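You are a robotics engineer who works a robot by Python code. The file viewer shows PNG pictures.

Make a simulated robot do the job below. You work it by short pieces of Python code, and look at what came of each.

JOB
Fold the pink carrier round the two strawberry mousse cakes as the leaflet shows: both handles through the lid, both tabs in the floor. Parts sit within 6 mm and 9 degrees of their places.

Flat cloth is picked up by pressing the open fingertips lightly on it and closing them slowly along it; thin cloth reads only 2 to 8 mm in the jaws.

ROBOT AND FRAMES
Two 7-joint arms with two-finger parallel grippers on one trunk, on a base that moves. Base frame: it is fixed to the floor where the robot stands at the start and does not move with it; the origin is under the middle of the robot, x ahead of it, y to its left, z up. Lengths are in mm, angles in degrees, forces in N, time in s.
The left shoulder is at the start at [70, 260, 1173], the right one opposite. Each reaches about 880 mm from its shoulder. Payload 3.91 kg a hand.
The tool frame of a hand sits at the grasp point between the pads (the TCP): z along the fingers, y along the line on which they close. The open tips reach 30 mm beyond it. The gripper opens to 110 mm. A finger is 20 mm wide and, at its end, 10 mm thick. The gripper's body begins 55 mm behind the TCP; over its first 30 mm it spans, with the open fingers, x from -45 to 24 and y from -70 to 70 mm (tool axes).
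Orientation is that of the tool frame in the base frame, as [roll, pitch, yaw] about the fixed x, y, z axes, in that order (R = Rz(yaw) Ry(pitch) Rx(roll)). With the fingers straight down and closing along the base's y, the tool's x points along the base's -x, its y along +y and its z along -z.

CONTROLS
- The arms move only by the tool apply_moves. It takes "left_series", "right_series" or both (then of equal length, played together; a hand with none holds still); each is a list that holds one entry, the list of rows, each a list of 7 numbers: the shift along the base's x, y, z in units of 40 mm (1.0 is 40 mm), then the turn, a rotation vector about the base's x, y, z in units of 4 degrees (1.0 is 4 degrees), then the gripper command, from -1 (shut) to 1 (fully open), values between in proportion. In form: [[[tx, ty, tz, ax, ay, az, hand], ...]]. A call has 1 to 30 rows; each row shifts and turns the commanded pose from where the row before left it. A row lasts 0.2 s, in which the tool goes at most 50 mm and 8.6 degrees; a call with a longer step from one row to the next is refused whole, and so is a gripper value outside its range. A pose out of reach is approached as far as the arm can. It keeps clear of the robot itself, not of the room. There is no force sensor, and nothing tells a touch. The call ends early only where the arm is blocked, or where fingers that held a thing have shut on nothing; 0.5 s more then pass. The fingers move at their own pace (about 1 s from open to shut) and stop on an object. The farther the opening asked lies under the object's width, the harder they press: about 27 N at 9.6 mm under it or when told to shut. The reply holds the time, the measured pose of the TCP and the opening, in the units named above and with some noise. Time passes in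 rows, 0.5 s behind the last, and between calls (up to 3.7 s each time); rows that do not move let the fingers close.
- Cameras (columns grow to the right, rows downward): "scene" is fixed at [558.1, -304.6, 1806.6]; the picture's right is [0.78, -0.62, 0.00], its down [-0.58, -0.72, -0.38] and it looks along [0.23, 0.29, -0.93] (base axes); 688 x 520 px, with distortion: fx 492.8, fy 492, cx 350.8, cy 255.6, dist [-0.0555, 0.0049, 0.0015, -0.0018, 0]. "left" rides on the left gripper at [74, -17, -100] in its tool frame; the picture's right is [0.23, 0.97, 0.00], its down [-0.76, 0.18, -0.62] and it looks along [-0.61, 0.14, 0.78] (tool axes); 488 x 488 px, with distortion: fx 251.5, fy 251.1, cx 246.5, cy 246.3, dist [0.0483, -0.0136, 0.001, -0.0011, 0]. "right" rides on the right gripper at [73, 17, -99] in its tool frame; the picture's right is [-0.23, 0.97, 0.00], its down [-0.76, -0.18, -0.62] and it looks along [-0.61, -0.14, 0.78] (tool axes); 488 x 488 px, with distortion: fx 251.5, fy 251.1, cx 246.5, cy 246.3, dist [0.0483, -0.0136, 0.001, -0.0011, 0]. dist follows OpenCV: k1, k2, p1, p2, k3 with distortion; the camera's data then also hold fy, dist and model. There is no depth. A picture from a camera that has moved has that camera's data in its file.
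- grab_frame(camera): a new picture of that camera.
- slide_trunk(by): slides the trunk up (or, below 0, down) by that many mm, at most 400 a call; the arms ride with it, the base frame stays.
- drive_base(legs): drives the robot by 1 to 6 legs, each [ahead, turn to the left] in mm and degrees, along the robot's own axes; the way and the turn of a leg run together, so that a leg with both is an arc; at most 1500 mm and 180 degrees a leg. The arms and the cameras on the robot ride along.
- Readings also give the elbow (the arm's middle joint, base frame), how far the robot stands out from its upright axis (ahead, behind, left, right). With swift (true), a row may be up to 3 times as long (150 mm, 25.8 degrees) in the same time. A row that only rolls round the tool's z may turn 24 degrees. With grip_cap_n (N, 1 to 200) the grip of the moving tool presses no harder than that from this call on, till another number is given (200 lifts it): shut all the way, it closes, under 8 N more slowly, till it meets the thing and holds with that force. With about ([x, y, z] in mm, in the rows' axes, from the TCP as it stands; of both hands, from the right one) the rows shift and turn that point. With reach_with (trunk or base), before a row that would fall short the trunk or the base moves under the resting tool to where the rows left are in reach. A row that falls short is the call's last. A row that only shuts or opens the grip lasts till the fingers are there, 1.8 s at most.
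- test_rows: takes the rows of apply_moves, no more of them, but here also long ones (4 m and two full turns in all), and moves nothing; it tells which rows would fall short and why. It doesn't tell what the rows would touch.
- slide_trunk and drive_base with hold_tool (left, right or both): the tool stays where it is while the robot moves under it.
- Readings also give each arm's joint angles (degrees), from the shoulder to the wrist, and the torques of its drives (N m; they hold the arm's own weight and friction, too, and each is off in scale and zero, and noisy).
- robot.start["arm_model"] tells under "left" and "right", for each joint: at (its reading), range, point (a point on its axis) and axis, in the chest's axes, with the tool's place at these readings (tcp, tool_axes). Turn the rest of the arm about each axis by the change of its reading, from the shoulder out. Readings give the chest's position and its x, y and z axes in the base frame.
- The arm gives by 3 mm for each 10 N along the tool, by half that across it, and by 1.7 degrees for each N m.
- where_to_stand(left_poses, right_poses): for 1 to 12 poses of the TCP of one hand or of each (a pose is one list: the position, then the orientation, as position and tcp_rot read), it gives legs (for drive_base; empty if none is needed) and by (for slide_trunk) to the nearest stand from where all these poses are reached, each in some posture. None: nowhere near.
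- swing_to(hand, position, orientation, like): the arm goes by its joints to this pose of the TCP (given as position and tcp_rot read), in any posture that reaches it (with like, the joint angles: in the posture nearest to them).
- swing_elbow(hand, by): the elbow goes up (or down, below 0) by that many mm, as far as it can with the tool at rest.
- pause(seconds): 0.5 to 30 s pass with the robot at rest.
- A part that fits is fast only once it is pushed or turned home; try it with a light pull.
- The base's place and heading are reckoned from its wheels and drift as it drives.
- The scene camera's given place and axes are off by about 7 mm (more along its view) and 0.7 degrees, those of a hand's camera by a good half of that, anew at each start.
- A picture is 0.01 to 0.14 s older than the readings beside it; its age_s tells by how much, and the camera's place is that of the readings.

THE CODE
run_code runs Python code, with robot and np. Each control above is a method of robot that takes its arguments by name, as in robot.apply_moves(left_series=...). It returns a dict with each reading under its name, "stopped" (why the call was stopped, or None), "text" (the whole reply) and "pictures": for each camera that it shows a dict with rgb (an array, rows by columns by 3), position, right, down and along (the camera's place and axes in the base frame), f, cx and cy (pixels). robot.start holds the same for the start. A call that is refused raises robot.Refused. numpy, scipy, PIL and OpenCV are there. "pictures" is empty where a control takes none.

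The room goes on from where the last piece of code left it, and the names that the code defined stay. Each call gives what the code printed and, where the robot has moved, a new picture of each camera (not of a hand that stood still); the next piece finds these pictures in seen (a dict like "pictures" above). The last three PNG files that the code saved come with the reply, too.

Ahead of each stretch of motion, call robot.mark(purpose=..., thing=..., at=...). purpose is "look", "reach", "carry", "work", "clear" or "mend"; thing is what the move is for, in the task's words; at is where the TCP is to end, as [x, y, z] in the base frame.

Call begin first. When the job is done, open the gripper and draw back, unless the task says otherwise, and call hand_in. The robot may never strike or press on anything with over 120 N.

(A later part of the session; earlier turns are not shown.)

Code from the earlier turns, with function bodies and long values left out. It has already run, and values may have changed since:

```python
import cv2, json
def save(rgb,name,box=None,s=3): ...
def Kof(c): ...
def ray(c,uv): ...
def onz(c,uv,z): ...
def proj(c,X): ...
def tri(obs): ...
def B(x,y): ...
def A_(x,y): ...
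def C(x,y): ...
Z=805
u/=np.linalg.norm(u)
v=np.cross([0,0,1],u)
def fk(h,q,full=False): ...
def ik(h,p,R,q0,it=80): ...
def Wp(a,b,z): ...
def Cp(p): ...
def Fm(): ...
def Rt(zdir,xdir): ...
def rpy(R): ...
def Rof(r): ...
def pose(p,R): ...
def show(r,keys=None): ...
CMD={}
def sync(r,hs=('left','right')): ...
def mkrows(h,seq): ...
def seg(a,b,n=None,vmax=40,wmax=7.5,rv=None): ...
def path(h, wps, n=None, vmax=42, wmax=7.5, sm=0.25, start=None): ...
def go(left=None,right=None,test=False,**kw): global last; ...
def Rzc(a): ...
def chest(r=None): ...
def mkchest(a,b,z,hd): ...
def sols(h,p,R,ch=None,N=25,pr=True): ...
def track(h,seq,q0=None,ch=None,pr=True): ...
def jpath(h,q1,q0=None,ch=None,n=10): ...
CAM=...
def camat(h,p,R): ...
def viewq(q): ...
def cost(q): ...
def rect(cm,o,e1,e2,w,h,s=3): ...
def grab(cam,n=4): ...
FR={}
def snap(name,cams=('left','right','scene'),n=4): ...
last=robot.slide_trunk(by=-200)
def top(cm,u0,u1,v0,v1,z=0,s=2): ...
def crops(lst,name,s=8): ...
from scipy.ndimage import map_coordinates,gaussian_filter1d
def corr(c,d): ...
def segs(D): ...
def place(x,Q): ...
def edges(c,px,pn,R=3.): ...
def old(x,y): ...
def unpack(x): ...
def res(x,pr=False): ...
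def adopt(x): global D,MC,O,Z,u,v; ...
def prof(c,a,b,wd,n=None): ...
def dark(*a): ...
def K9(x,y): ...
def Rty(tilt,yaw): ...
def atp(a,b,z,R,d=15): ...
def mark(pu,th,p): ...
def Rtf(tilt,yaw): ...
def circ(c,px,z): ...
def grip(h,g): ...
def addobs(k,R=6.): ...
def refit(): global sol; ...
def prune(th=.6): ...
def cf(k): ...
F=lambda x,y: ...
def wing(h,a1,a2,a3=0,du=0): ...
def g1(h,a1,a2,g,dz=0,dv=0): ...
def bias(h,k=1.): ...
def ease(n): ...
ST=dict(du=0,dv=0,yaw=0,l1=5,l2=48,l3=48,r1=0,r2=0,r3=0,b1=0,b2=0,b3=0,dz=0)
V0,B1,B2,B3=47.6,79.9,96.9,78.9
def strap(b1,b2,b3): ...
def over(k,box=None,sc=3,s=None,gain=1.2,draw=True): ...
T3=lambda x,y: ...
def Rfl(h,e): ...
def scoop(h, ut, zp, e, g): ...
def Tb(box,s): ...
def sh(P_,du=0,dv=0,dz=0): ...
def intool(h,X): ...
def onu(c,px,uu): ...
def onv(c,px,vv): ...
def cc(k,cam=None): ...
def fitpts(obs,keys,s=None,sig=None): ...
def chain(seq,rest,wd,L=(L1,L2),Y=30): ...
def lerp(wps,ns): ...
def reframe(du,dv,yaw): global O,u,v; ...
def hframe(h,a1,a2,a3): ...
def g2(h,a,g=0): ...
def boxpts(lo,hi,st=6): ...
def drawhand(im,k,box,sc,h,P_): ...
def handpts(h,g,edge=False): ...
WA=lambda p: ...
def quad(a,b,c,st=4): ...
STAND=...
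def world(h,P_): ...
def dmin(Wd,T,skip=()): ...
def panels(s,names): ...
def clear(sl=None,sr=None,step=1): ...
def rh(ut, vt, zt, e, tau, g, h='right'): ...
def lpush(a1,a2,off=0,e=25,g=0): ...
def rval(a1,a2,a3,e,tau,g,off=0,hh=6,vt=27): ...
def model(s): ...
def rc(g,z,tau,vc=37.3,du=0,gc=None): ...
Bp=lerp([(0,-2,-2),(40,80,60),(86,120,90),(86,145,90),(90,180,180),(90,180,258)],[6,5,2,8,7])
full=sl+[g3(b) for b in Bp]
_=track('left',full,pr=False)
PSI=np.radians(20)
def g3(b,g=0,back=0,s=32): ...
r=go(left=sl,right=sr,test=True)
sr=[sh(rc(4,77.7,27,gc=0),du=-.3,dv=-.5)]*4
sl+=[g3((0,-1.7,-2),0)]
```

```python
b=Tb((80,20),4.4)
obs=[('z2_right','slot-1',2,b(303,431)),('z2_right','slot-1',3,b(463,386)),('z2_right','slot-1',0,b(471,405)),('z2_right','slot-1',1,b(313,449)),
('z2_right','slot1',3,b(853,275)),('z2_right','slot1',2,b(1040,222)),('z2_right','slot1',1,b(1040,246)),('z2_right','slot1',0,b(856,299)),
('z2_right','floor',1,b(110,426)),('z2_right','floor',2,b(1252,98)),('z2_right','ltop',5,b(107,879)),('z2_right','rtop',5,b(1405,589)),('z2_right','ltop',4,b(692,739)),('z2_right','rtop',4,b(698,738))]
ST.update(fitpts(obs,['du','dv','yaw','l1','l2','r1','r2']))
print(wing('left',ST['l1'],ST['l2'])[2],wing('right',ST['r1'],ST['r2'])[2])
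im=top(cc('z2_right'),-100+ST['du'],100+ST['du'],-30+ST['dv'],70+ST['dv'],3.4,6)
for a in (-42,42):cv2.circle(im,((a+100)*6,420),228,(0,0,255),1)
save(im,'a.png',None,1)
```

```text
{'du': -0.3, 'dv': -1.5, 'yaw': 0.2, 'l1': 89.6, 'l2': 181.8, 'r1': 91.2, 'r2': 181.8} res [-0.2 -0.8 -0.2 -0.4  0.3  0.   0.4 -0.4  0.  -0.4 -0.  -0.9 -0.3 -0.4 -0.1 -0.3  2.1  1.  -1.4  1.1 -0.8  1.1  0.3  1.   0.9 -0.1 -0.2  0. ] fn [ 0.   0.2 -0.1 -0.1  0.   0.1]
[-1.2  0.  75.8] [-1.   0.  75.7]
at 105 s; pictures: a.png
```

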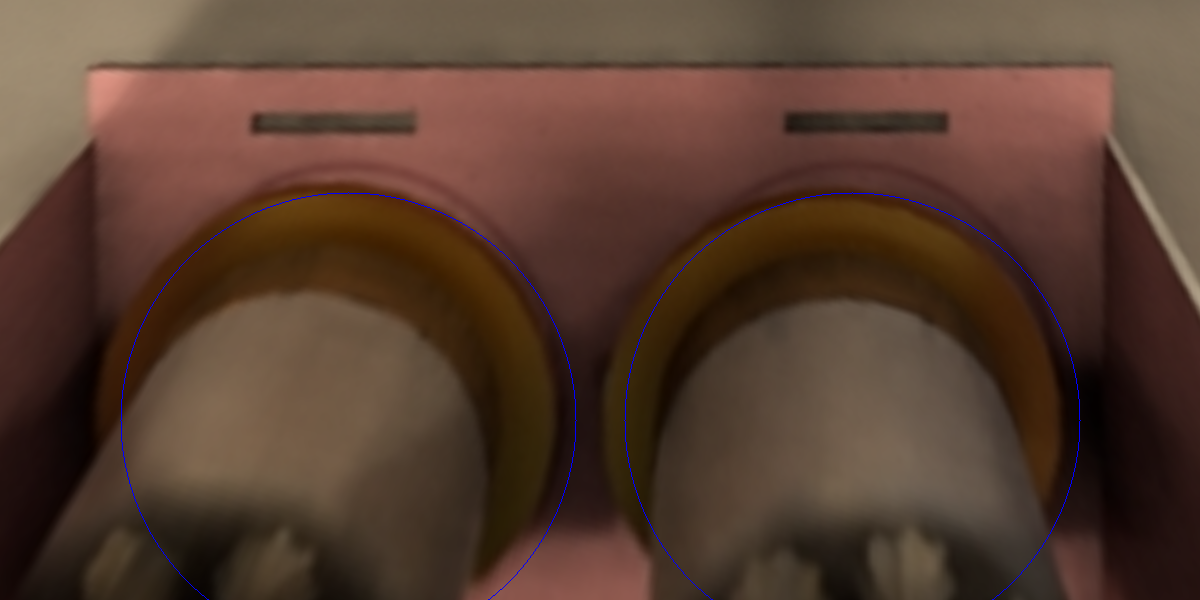

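```python
reframe(ST['du'],ST['dv']+.4,0);ST.update(du=0,dv=0,yaw=0)
cp=Cp(last['chest position']);print(cp,onu(cc('z1_left'),T3(1001,522),cp[0]+172),onu(cc('z1_left'),T3(1205,207),cp[0]+172),Cp(tri([(cc('z1_left'),T3(1205,207)),(cc('z2_left'),(419,70))])[0]))
from scipy.optimize import brentq
def Mo(t): return np.sign(t)*min(abs(t),.5*abs(t)+8.5)/53.5*1.87
def force(b):
    p=[x[1:] for x in strap(*b)[:3]];M=[Mo(b[0]),Mo(b[1]-b[0]),Mo(b[2]-b[1])];r0=p[2]-p[0];r1=p[2]-p[1]
    F=np.linalg.solve(np.array([[r0[1],-r0[0]],[r1[1],-r1[0]]]),[M[0]-M[2],M[1]-M[2]])*80
    return F,-V0+M[0]*80/max(-F[1],1e-3)
for b in [(5,25,30),(12,50,58),(22,72,76),(35,90,84),(50,108,86),(65,120,87),(75,124,87),(82,122,87),(87,121,87),(87,130,87),(87,142,87)]:
    F,cop=force(b);s=dict(ST,b1=b[0],b2=b[1],b3=b[2])
    print(b,'F(fwd,up)',F,'cop',round(cop),'end',strap(*b)[3][1:].round(),'to right',dmin(world('right',CMD['right']),panels(s,['lid','front'])),'lid-handle',round(panels(s,['lid']).query(panels(s,['lhandle']).data)[0].min()))
```

```text
[  -6.2 -382.1  352.6] [ 165.8 -415.9  167.9] [ 165.8 -249.4  171.5] [ 182.4 -254.6  179.9]
(5, 25, 30) F(fwd,up) [ 2.4 -0.7] cop -27 end [-283.   88.] to right (167, 'tip-1') lid-handle 115
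(12, 50, 58) F(fwd,up) [ 1.5 -0.9] cop -9 end [-230.  158.] to right (162, 'tip-1') lid-handle 108
(22, 72, 76) F(fwd,up) [ 1.2 -1. ] cop 6 end [-171.  199.] to right (152, 'tip-1') lid-handle 96
(35, 90, 84) F(fwd,up) [ 1.2 -1.3] cop 9 end [-121.  222.] to right (133, 'tip-1') lid-handle 78
(50, 108, 86) F(fwd,up) [ 1.2 -1.6] cop 9 end [-75. 233.] to right (105, 'side') lid-handle 55
(65, 120, 87) F(fwd,up) [ 1.  -1.8] cop 17 end [-37. 236.] to right (68, 'side') lid-handle 30
(75, 124, 87) F(fwd,up) [ 0.9 -1.7] cop 27 end [-18. 237.] to right (49, 'side') lid-handle 17
(82, 122, 87) F(fwd,up) [ 0.9 -1.5] cop 48 end [-12. 241.] to right (42, 'side') lid-handle 12
(87, 121, 87) F(fwd,up) [ 1.  -1.2] cop 73 end [ -6. 242.] to right (37, 'side') lid-handle 7
(87, 130, 87) F(fwd,up) [ 0.9 -1.7] cop 39 end [  6. 234.] to right (25, 'side') lid-handle 1
(87, 142, 87) F(fwd,up) [ 0.7 -2.1] cop 21 end [ 20. 219.] to right (12, 'side') lid-handle 0
at 105 s; pictures: none, as the robot has not moved
```

```python
P0=g3((0,-1.7,-2));G3=(P0[1].T@(CMD['left'][0]-P0[0]-.7*v),P0[1].T@CMD['left'][1]);print(G3[0])
def g4(b,g=0,du=0):
    P_=g3(b,g);return [P_[0]+P_[1]@G3[0]+du*u,P_[1]@G3[1],g]
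Bp=lerp([(0,-1.7,-2),(.5,3,4),(5,28,42),(11,49,67),(22,72,78),(35,90,84),(50,108,86),(65,118,87),(78,121,87),(86,121,87),(88,122,87)],[1,5,3,2,1,1,1,1,1,1])
sl=[g4(b) for b in Bp];sr=[sh(CMD['right'],du=1.,dz=.6)]
r=go(left=sl,right=sr,test=True)
if 'every row' in r['text']:
    mark('work','pink carrier back wall and lid',sl[-1][0]);show(go(left=sl,right=sr));snap('z3',n=8)
    ST.update(b1=88,b2=122,b3=87,l1=90.4,r1=90.4,l2=181.4,r2=181.4)
    save(over('z3_left'),'a.png',None,1);save(over('z3_right',(80,20,420,320),4.2),'b.png',None,1);save(over('z3_scene',(235,220,385,360),8),'c.png',None,1)
```

```text
[ 0.5 -0.   0.1]
17 rows: every row is in reach
left err [-0.6  0.9  0.8] [0.  0.2 0.2]
right err [-0.5  0.   0.5] [-0.1  0.1  0.1]
stopped None; time_s 108.8; robot x, y, heading [422.5, -334.1, 54.9]; chest position [420.7, -332.2, 1172.8]; trunk travel left (down, up) [-682.0, 258.0]; 
left C [-89.5   0.7 184.8] z [0.941, -0.016, 0.338] x [0.338, 0.051, -0.94] gap 1.0 
   q [56.9, 50.1, -99.1, 121.1, 23.0, 32.4, 56.5] tq [13.66, 4.3, 6.86, 4.04, 1.6, 0.1, -0.23] elb [-544.9 -104.9  202.6]
right C [  0.5  42.7 110.1] z [-0.001, -0.456, -0.89] x [-0.002, 0.89, -0.456] gap 3.3 
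   q [109.0, -1.5, -121.1, 91.9, -54.8, 45.0, 6.1] tq [19.7, 1.56, 5.96, -2.32, 0.2, 0.52, 0.06] elb [206.9  52.9 461.1]
at 109 s; pictures: scene, left, a.png, b.png, c.png
```

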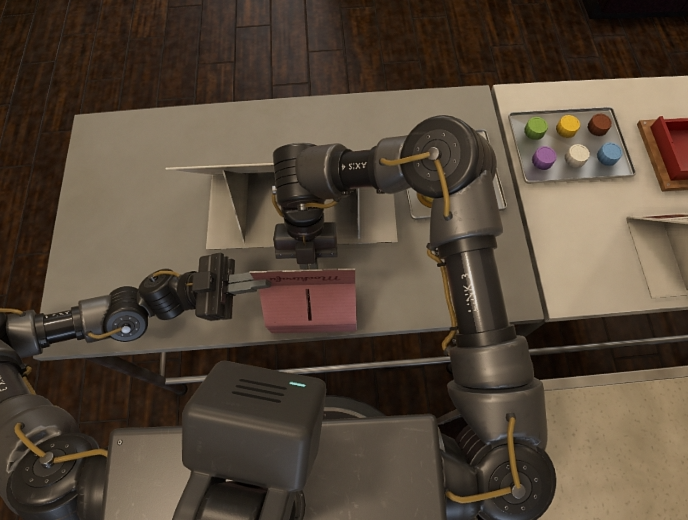

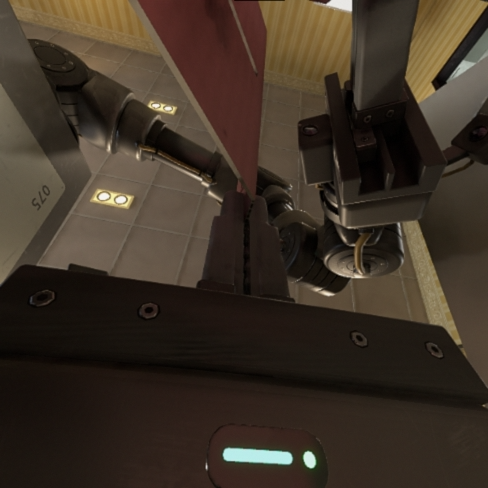

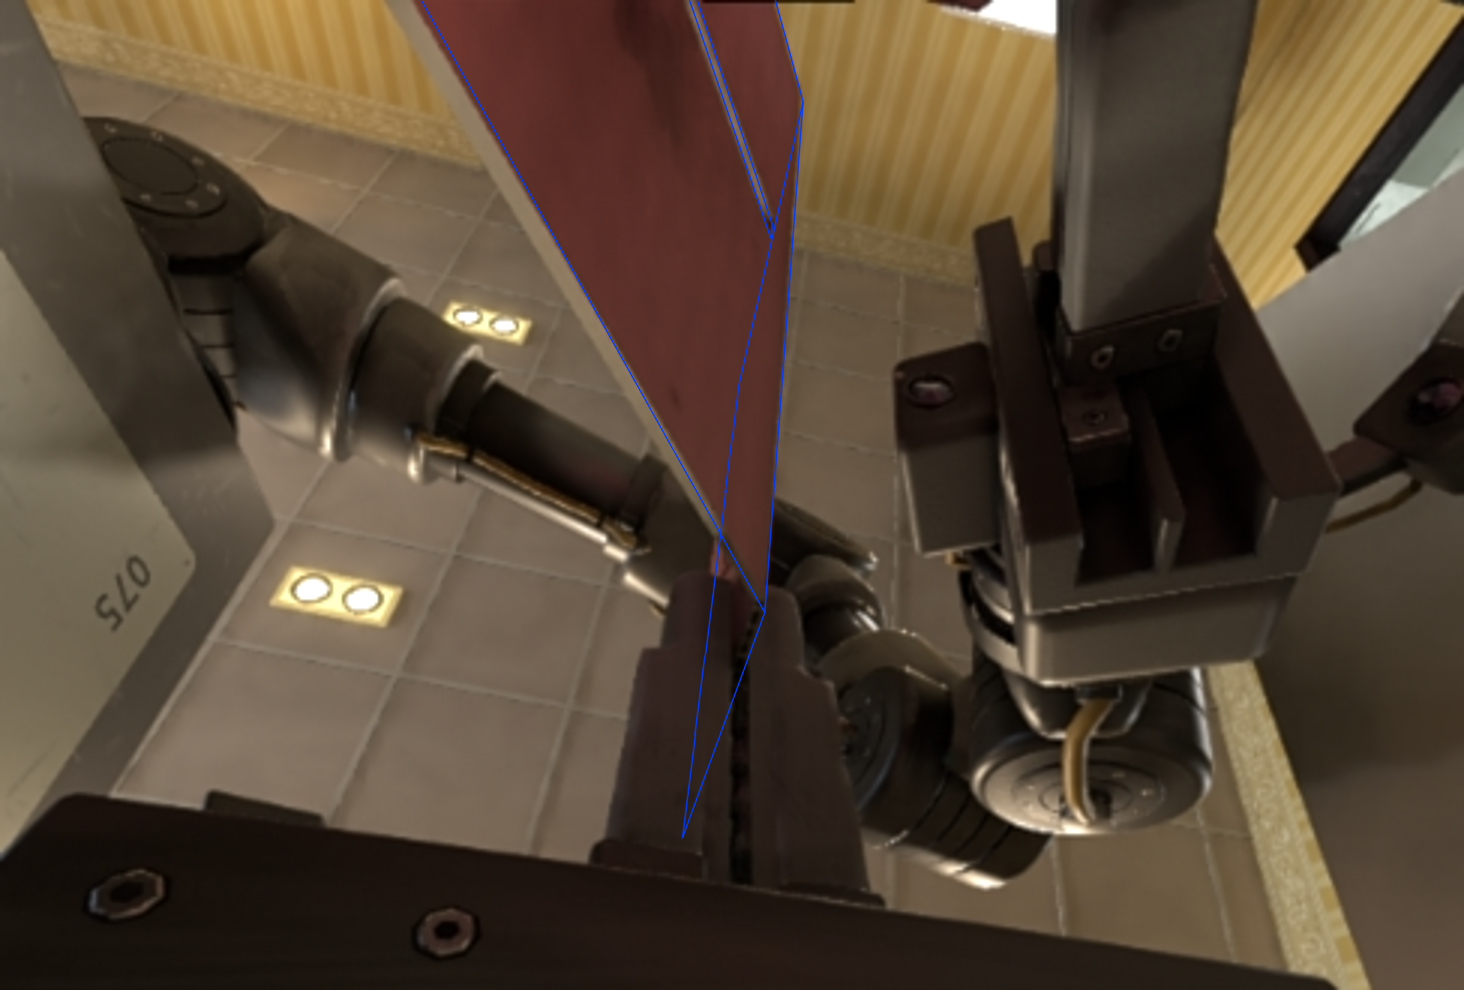

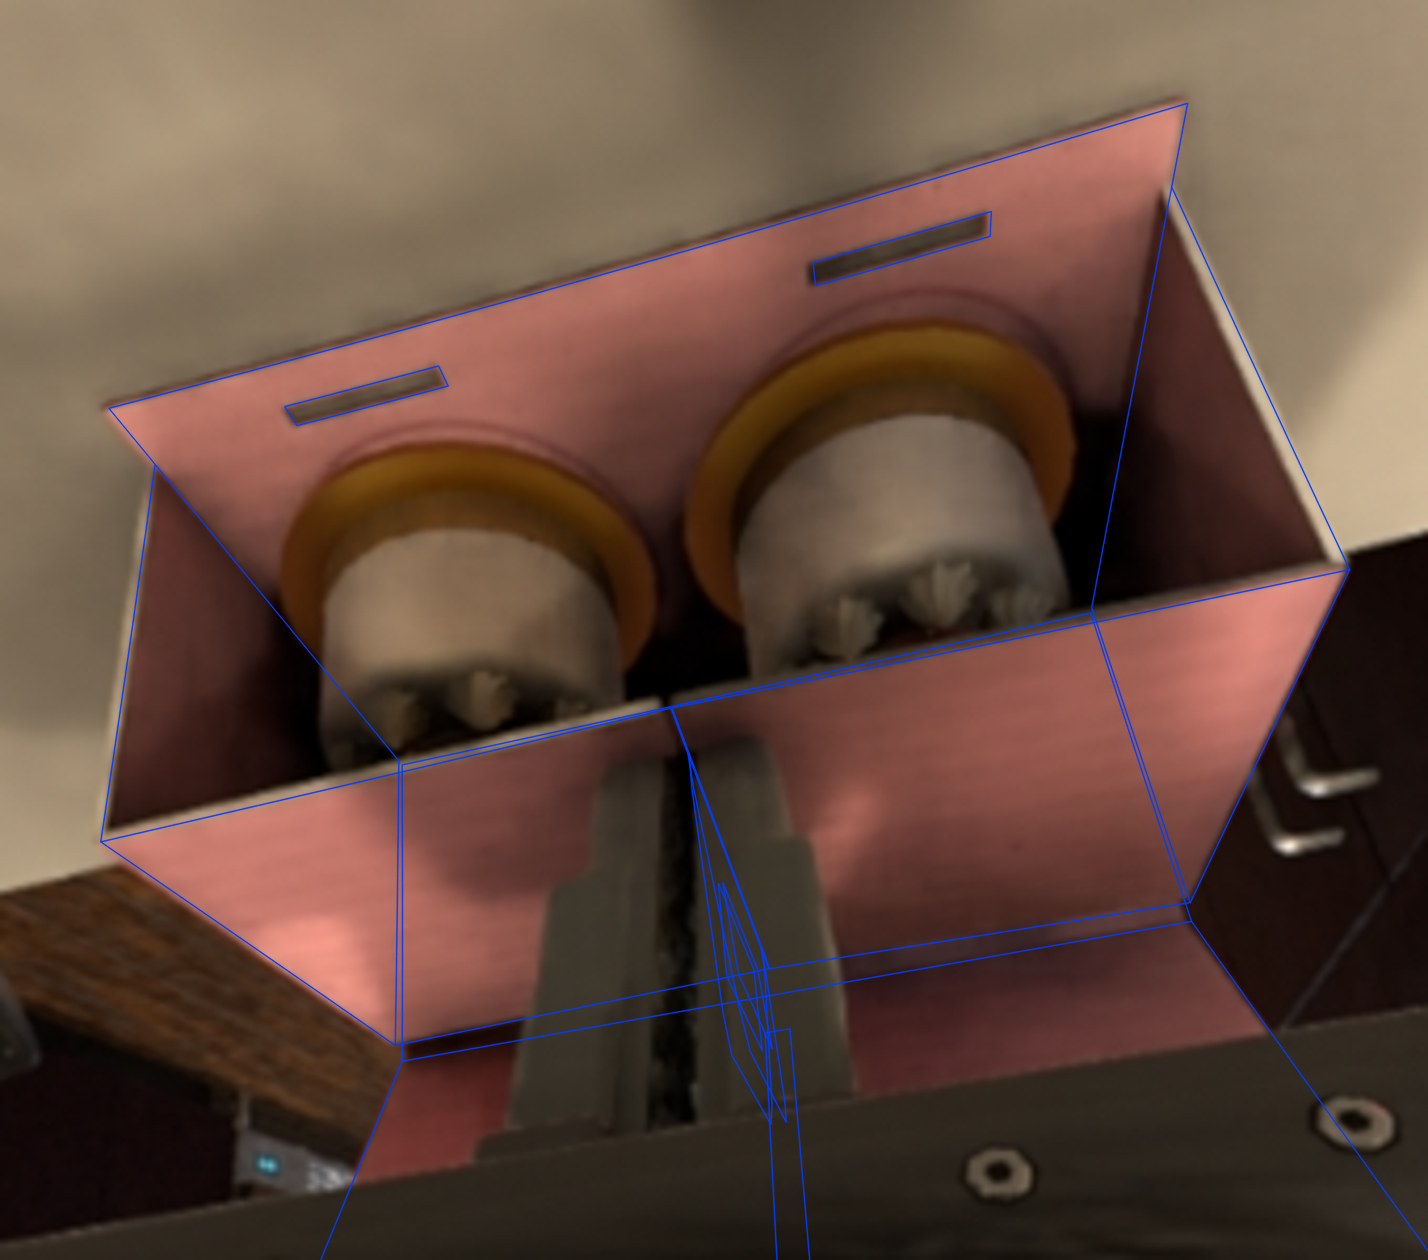

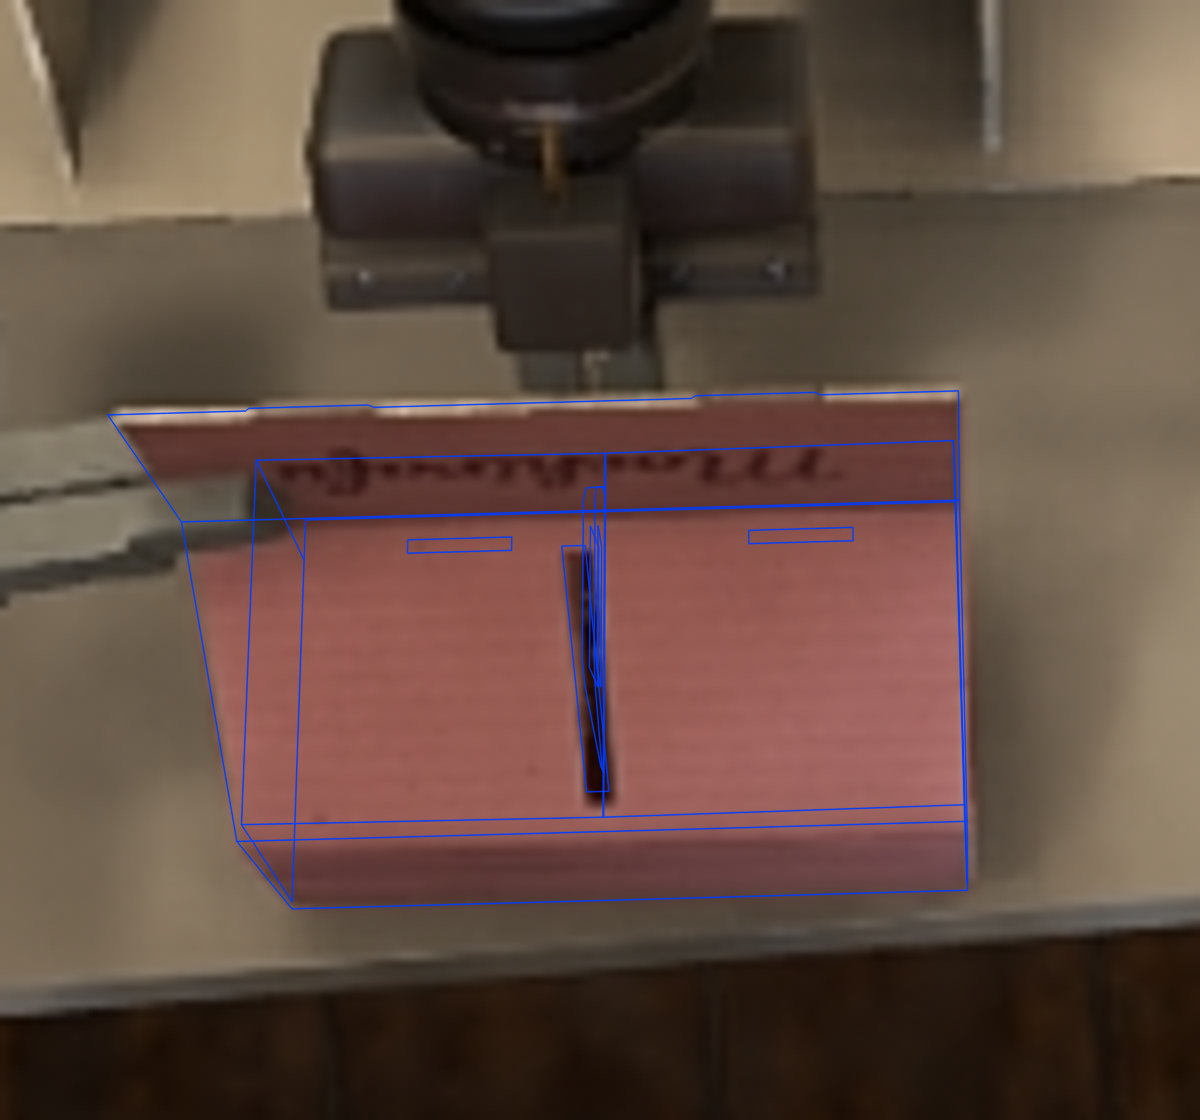

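```python
def edgeu(k,sg,vz):
    c=cc(k);out=[]
    for vv,zz in vz:
        us=sg*np.arange(81,92,.05);p=proj(c,[Wp(a,vv,zz) for a in us]);F=np.array([map_coordinates(c['rgb'][...,j],[p[:,1],p[:,0]],order=1) for j in range(3)]).T
        d=F[-25:].mean(0)-F[:25].mean(0);f=(F-F[:25].mean(0))@d/(d@d);out.append(us[np.argmax(f>.5)])
    return np.array(out)
def align(k,b,rs):
    vz=[(a,78.6) for a in (35,20,0,-20,-30,-40)];l,r=edgeu(k,-1,vz),edgeu(k,1,vz);print('tops mid',np.round((l+r)/2,2).tolist(),'half',(r-l)/2)
    p0,p1,p2,p3,d=strap(*b);vz=[(p1+a*d(b[1]))[1:] for a in rs];l,r=edgeu(k,-1,vz),edgeu(k,1,vz);print('lid mid',np.round((l+r)/2,2).tolist(),'half',(r-l)/2)
align('z3_right',(88,122,87),(3,7,11,15,19))
align('z3_scene',(88,122,87),(10,25,40,55,70));align('z2_scene',(0,0,0),(5,15,25))
crops([(FR['z3_right']['rgb'],(150,245,200,305),2),(FR['z3_right']['rgb'],(340,210,390,270),2)],'a.png',13)
```

```text
tops mid [-0.7, -0.67, -0.65, -0.65, -0.67, -0.77] half [85.5 85.5 85.5 85.3 85.3 85.5]
lid mid [0.77, -0.37, -0.45, -0.17, -0.27] half [84.4 85.7 85.9 85.7 85.8]
tops mid [-0.45, -1.3, -1.02, -1.75, -1.62, -0.52] half [87.3 88.3 88.3 88.8 88.3 87.2]
lid mid [0.55, 0.45, 0.7, 0.77, 0.92] half [86.  86.1 86.1 86.2 85.9]
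tops mid [-0.6, -0.67, -0.52, -0.27, -0.4, -0.07] half [85.  85.  85.5 85.3 85.5 85.8]
lid mid [-1.12, -1.3, -0.85] half [88.2 88.2 87.5]
at 109 s; pictures: a.png
```

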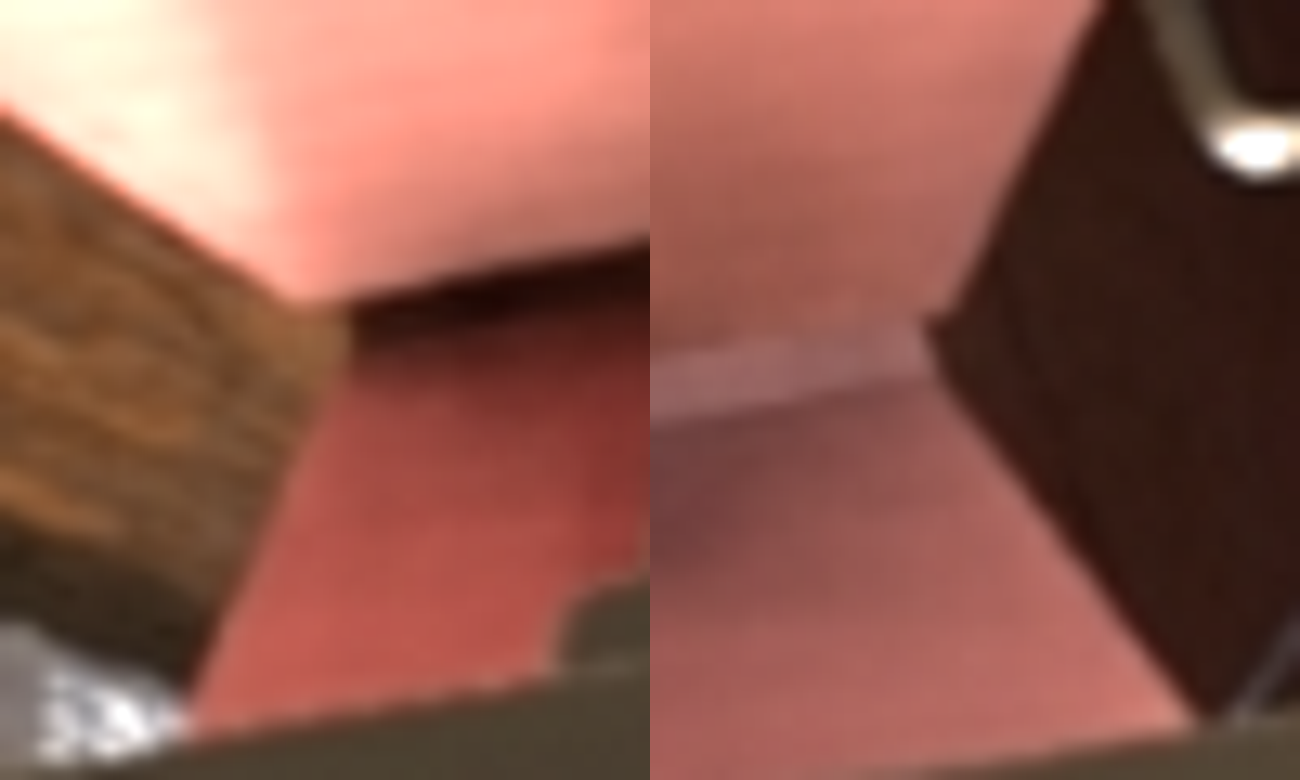

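```python
sl=[g4(b) for b in lerp([(88,122,87),(88,124,87),(88.3,134,87)],[2,4])];sr=[sh(CMD['right'],du=.4)]
mark('work','pink carrier lid',sl[-1][0]);show(go(left=sl,right=sr));snap('z4',n=6)
ST.update(b1=88.3,b2=134,b3=87,l1=90.5,r1=90.5,l3=90,r3=90)
save(over('z4_left',(100,0,400,250),3,gain=1.6),'a.png',None,1);save(over('z4_right',(80,20,420,320),3),'b.png',None,1);save(over('z4_scene',(235,240,385,350),8,draw=False),'c.png',None,1)
```

```text
left err [ 0.4 -0.4  0.7] [0.1 0.2 0.1]
right err [-1.  -0.   0.5] [-0.1  0.1  0.1]
stopped None; time_s 110.4; robot x, y, heading [422.5, -334.1, 54.9]; chest position [420.8, -332.2, 1172.8]; trunk travel left (down, up) [-682.0, 258.0]; 
left C [-88.5  15.9 172.2] z [0.941, -0.017, 0.338] x [0.338, 0.051, -0.94] gap 1.0 
   q [56.2, 48.7, -98.4, 116.9, 23.3, 34.9, 57.6] tq [14.86, 4.65, 6.87, 3.91, 1.49, 0.02, -0.24] elb [-537.5  -97.8  197.3]
right C [  0.4  42.6 110.1] z [-0.001, -0.456, -0.89] x [-0.002, 0.89, -0.456] gap 3.3 
   q [109.0, -1.5, -121.1, 92.0, -54.8, 45.0, 6.1] tq [19.94, 2.03, 5.91, -2.39, 0.17, 0.46, 0.04] elb [206.9  52.9 461.1]
at 110 s; pictures: scene, left, a.png, b.png, c.png
```

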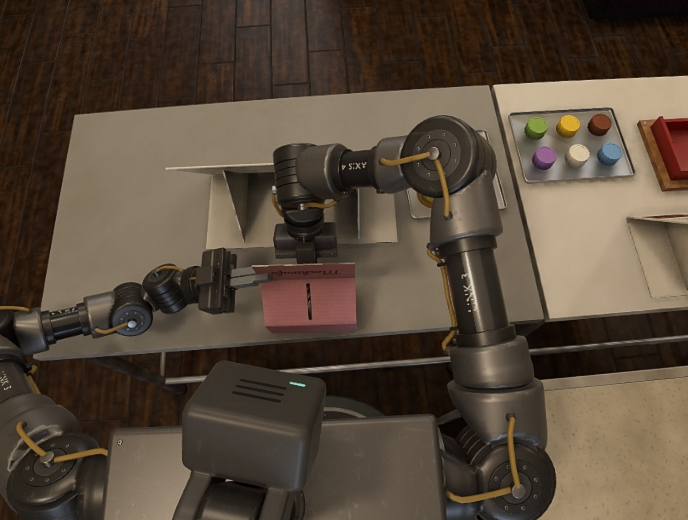

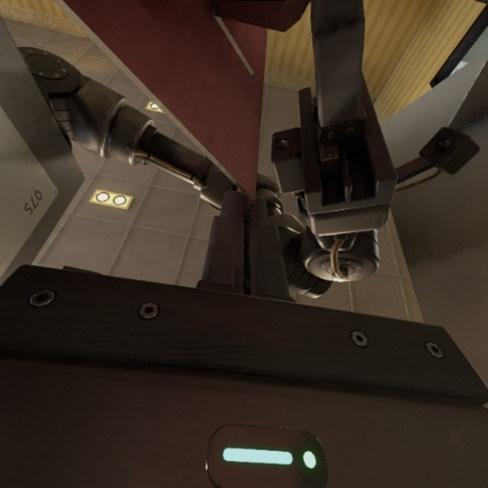

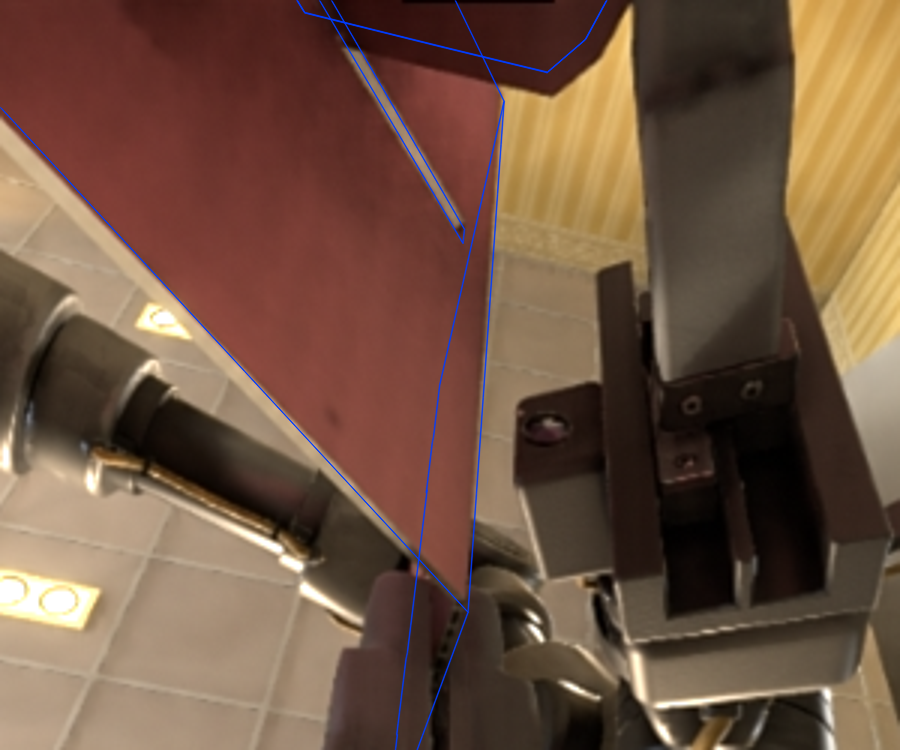

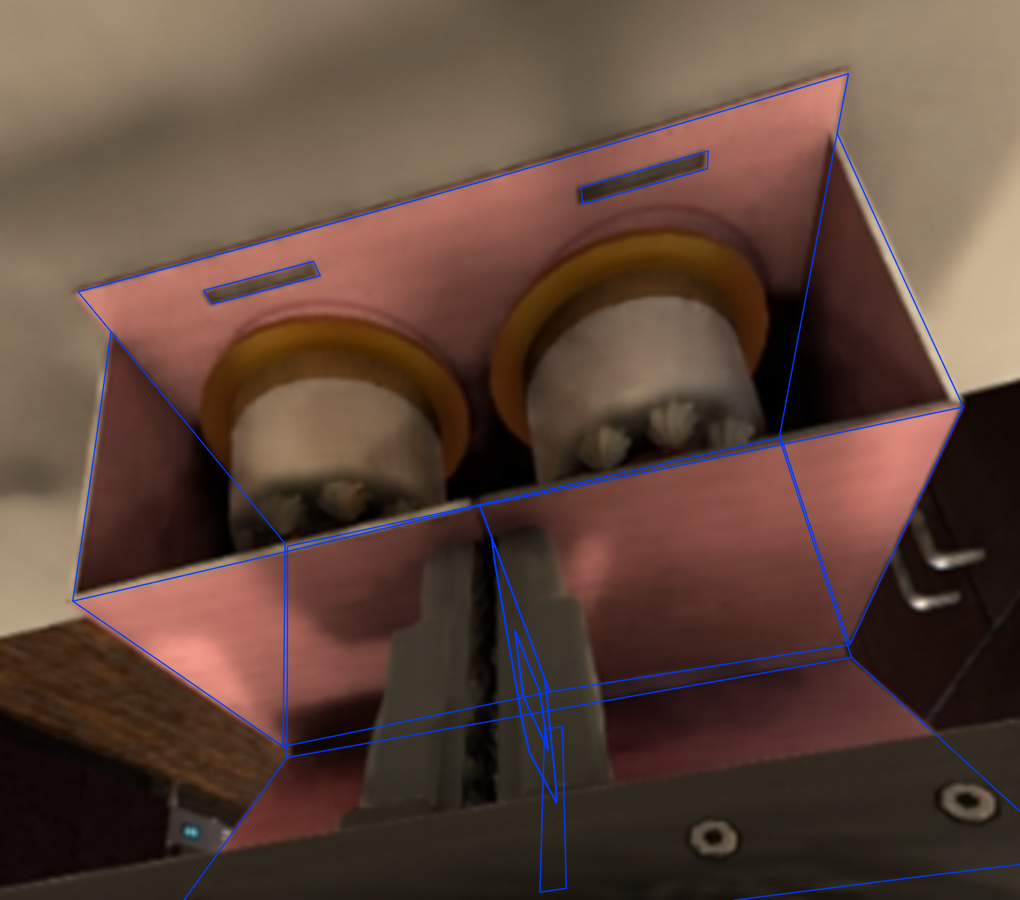

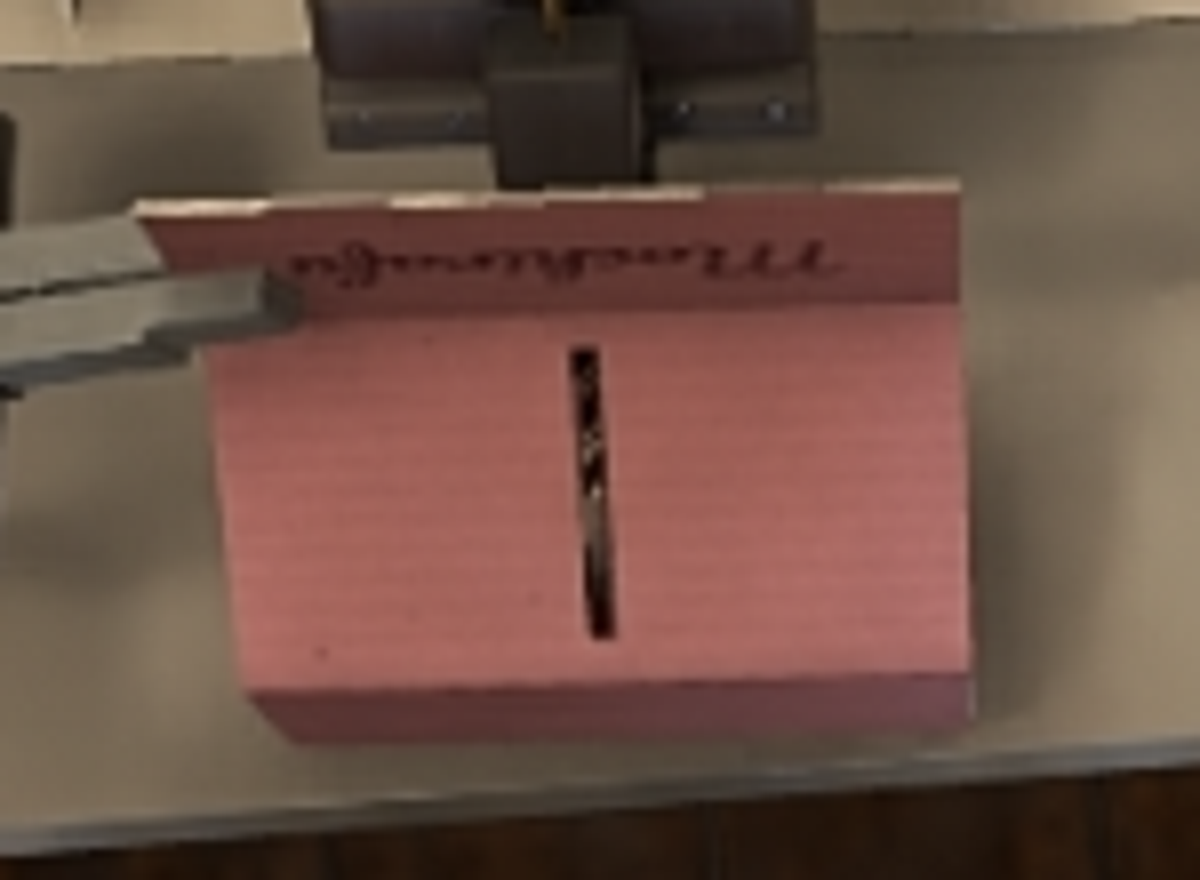

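```python
bt=(88.8,144,85);s=dict(ST,b1=bt[0],b2=bt[1],b3=bt[2],l2=179,r2=179);T=panels(s,['lid','front'])
print({n:round(T.query(p)[0].min()) for n,p in world('right',CMD['right']).items()})
sl=[g4(b) for b in lerp([(88.3,134,87),bt],[4])];clear(sl,None)
r=go(left=sl,test=True)
if 'every row' in r['text']:
    mark('work','pink carrier lid',sl[-1][0]);show(go(left=sl));snap('z5');ST.update(b1=bt[0],b2=bt[1],b3=bt[2])
    save(over('z5_left',(100,0,400,250),3,gain=1.6),'a.png',None,1);save(over('z5_right',(80,20,420,320),3),'b.png',None,1);save(over('z5_scene',(235,240,385,350),8,draw=False),'c.png',None,1)
```

```text
{'tip-1': 24, 'fin-1': 14, 'tip1': 24, 'fin1': 14, 'house': 21, 'side': 9, 'cam': 120, 'wrist': 45}
L-stand (98, 'house', 3) R-stand (18, 'wrist', 0) L-R (11, 'tip1', 3)
4 rows: every row is in reach
left err [-0.   0.3  1.1] [-0.1  0.1 -0. ]
stopped None; time_s 111.5; robot x, y, heading [422.5, -334.1, 54.9]; chest position [421.0, -332.4, 1172.8]; trunk travel left (down, up) [-682.0, 258.0]; 
left C [-88.9  27.6 159.8] z [0.94, -0.03, 0.34] x [0.341, 0.081, -0.937] gap 1.0 
   q [55.7, 47.2, -98.0, 112.8, 23.5, 37.9, 56.7] tq [15.29, 3.78, 6.27, 4.14, 1.47, 0.43, -0.25] elb [-527.5  -94.   187.8]
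right C [  0.7  42.6 110.1] z [-0.001, -0.456, -0.89] x [-0.002, 0.89, -0.456] gap 3.3 
   q [109.0, -1.5, -121.1, 91.9, -54.8, 45.0, 6.1] tq [19.6, 2.3, 5.86, -2.73, 0.12, 0.56, 0.04] elb [206.9  52.9 461.1]
at 112 s; pictures: scene, left, a.png, b.png, c.png
```

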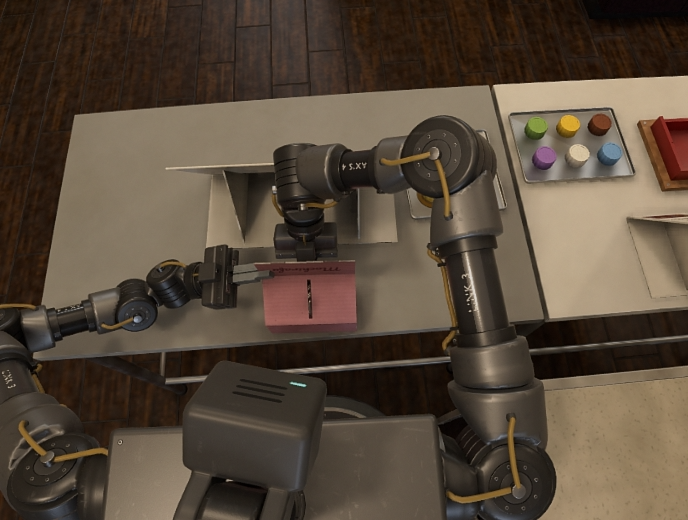

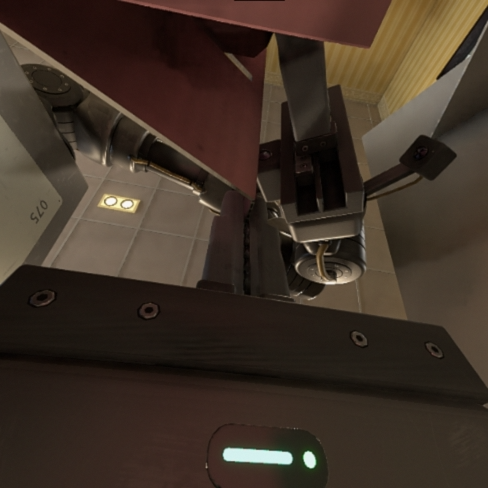

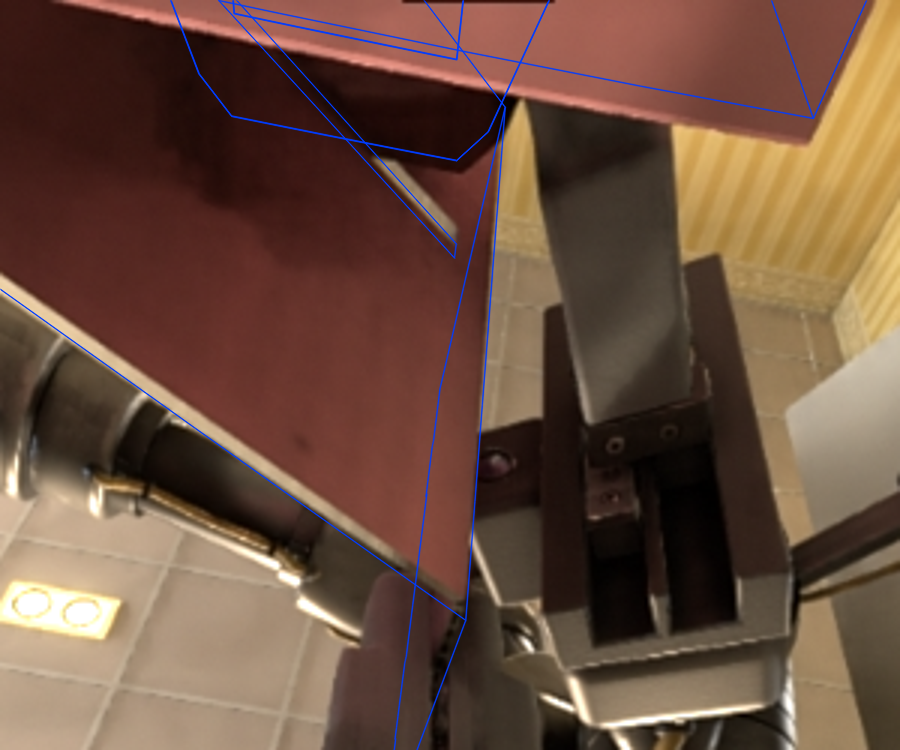

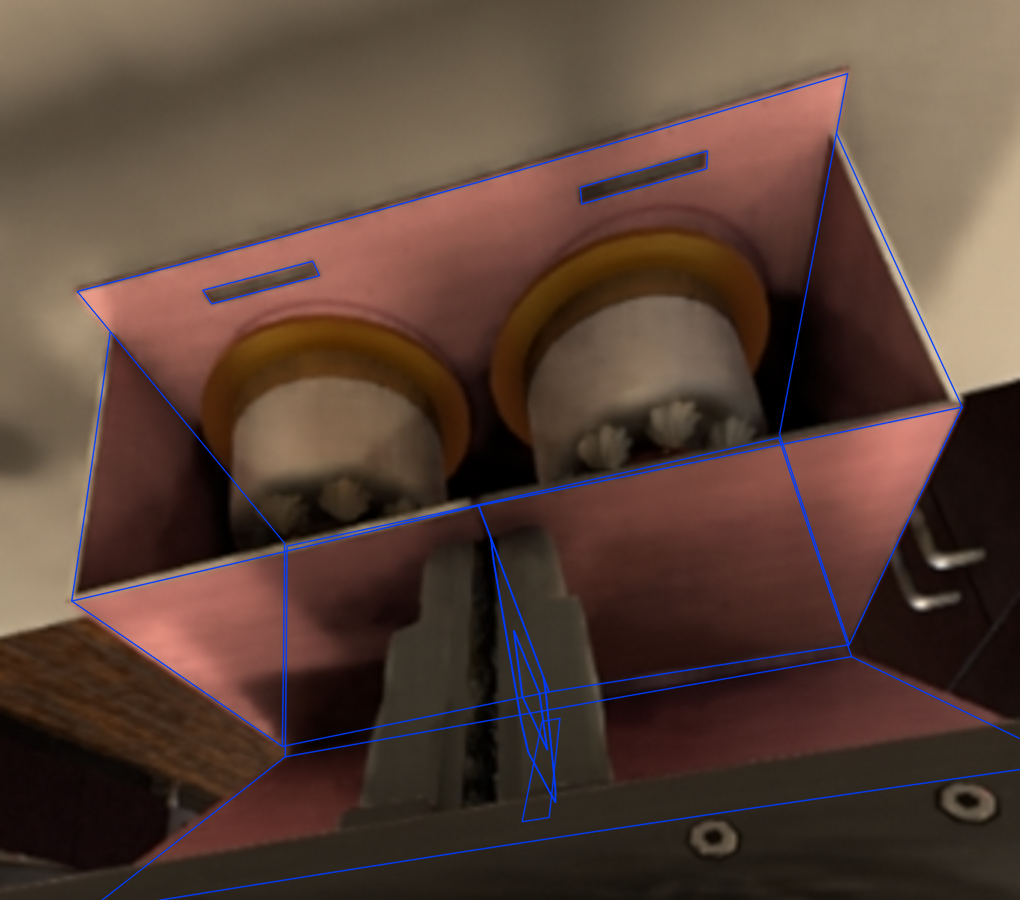

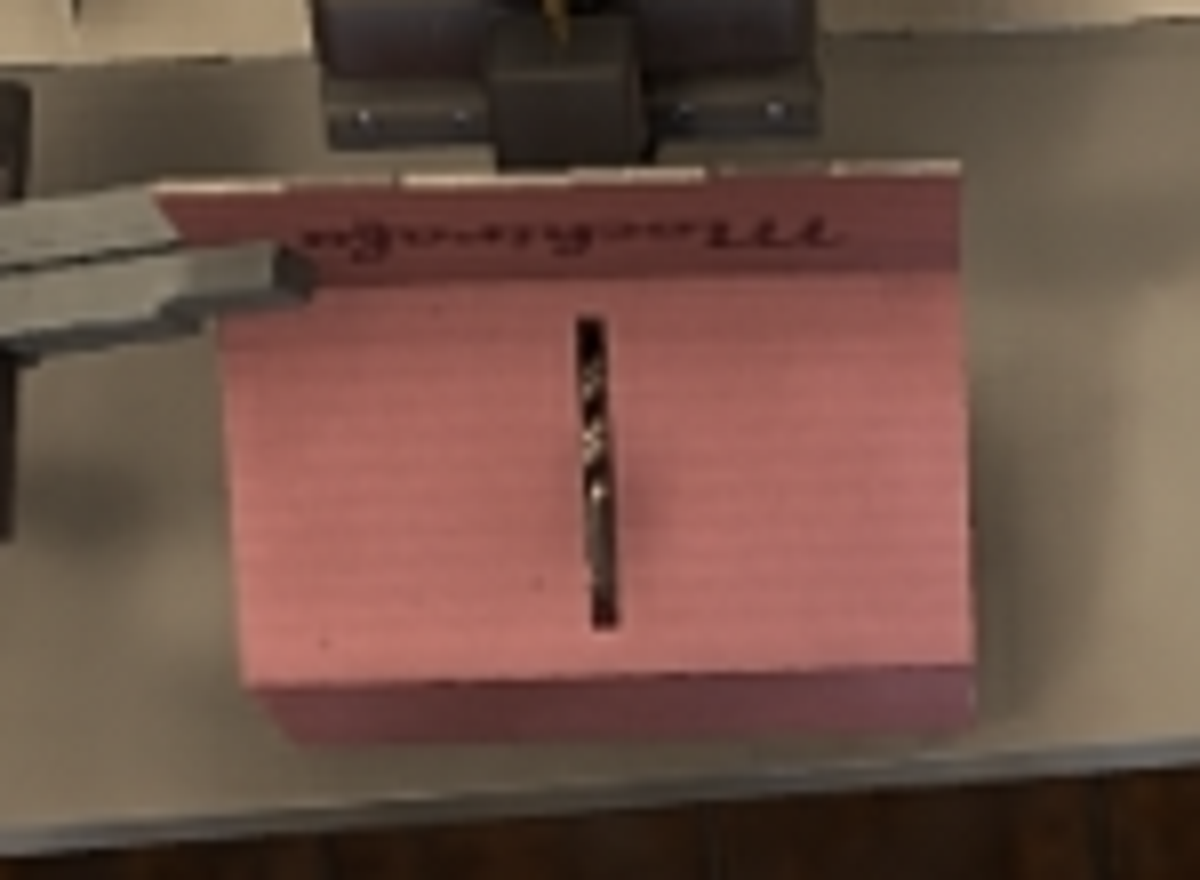

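```python
p,R,_=CMD['right'];ax=-R[:,2]
e1=rh(8.4,48,104,90,23,16)
s1=[[p,R,14],[p+3*ax,R,14],[p+9*ax,R,14]];s1+=path('right',[e1],n=3,start=s1[-1])
e2=rh(190,46,110,86,20,30)
s2=path('right',[sh(e1,du=110),e2],start=e1)
T=panels(dict(ST,l2=178,r2=178),['lid','front']);H=panels(dict(ST,l2=178,r2=178),['lhandle'])
print([(dmin(world('right',P_),T),dmin(world('right',P_),H)[0]) for P_ in s1+s2],dmin(world('right',sh(e1,du=12)),H))
clear(None,s1+s2);r=go(right=s1+s2,test=True)
if 'every row' in r['text']:
    mark('clear','pink carrier handles',e2[0]);show(go(right=s1));snap('z6')
    save(over('z6_left',(100,0,400,250),3,gain=1.6),'a.png',None,1);save(over('z6_right',(80,20,420,320),4),'b.png',None,1);save(over('z6_scene',(235,240,385,350),8,draw=False),'c.png',None,1)
```

```text
[((9, 'side'), 6), ((11, 'side'), 6), ((14, 'fin-1'), 6), ((15, 'fin-1'), 6), ((18, 'fin-1'), 9), ((20, 'fin-1'), 13), ((20, 'fin-1'), 11), ((20, 'fin-1'), 37), ((20, 'fin-1'), 70), ((22, 'fin-1'), 102), ((37, 'house'), 133), ((48, 'house'), 149)] (11, 'tip-1')
L-stand (98, 'house', 0) R-stand (17, 'wrist', 1) L-R (11, 'tip1', 0)
12 rows: every row is in reach
right err [-0.3  1.2 -0.4] [-0.2 -0.1  0.1]
stopped None; time_s 113.4; robot x, y, heading [422.5, -334.1, 54.9]; chest position [421.0, -332.4, 1172.8]; trunk travel left (down, up) [-682.0, 258.0]; 
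left C [-88.9  27.6 159.9] z [0.94, -0.031, 0.339] x [0.341, 0.081, -0.937] gap 1.0 
   q [55.7, 47.2, -98.1, 112.8, 23.5, 37.9, 56.7] tq [15.47, 5.3, 6.45, 3.27, 1.62, 0.12, -0.11] elb [-527.5  -94.   187.8]
right C [  0.1  60.9 131.2] z [0.002, -0.394, -0.919] x [-0.0, 0.919, -0.394] gap 14.0 
   q [112.2, -1.6, -120.7, 91.3, -55.8, 44.7, 5.4] tq [20.56, 2.16, 6.22, -3.22, 0.04, 0.57, 0.06] elb [207.5  47.6 480.9]
at 113 s; pictures: scene, right, a.png, b.png, c.png
```

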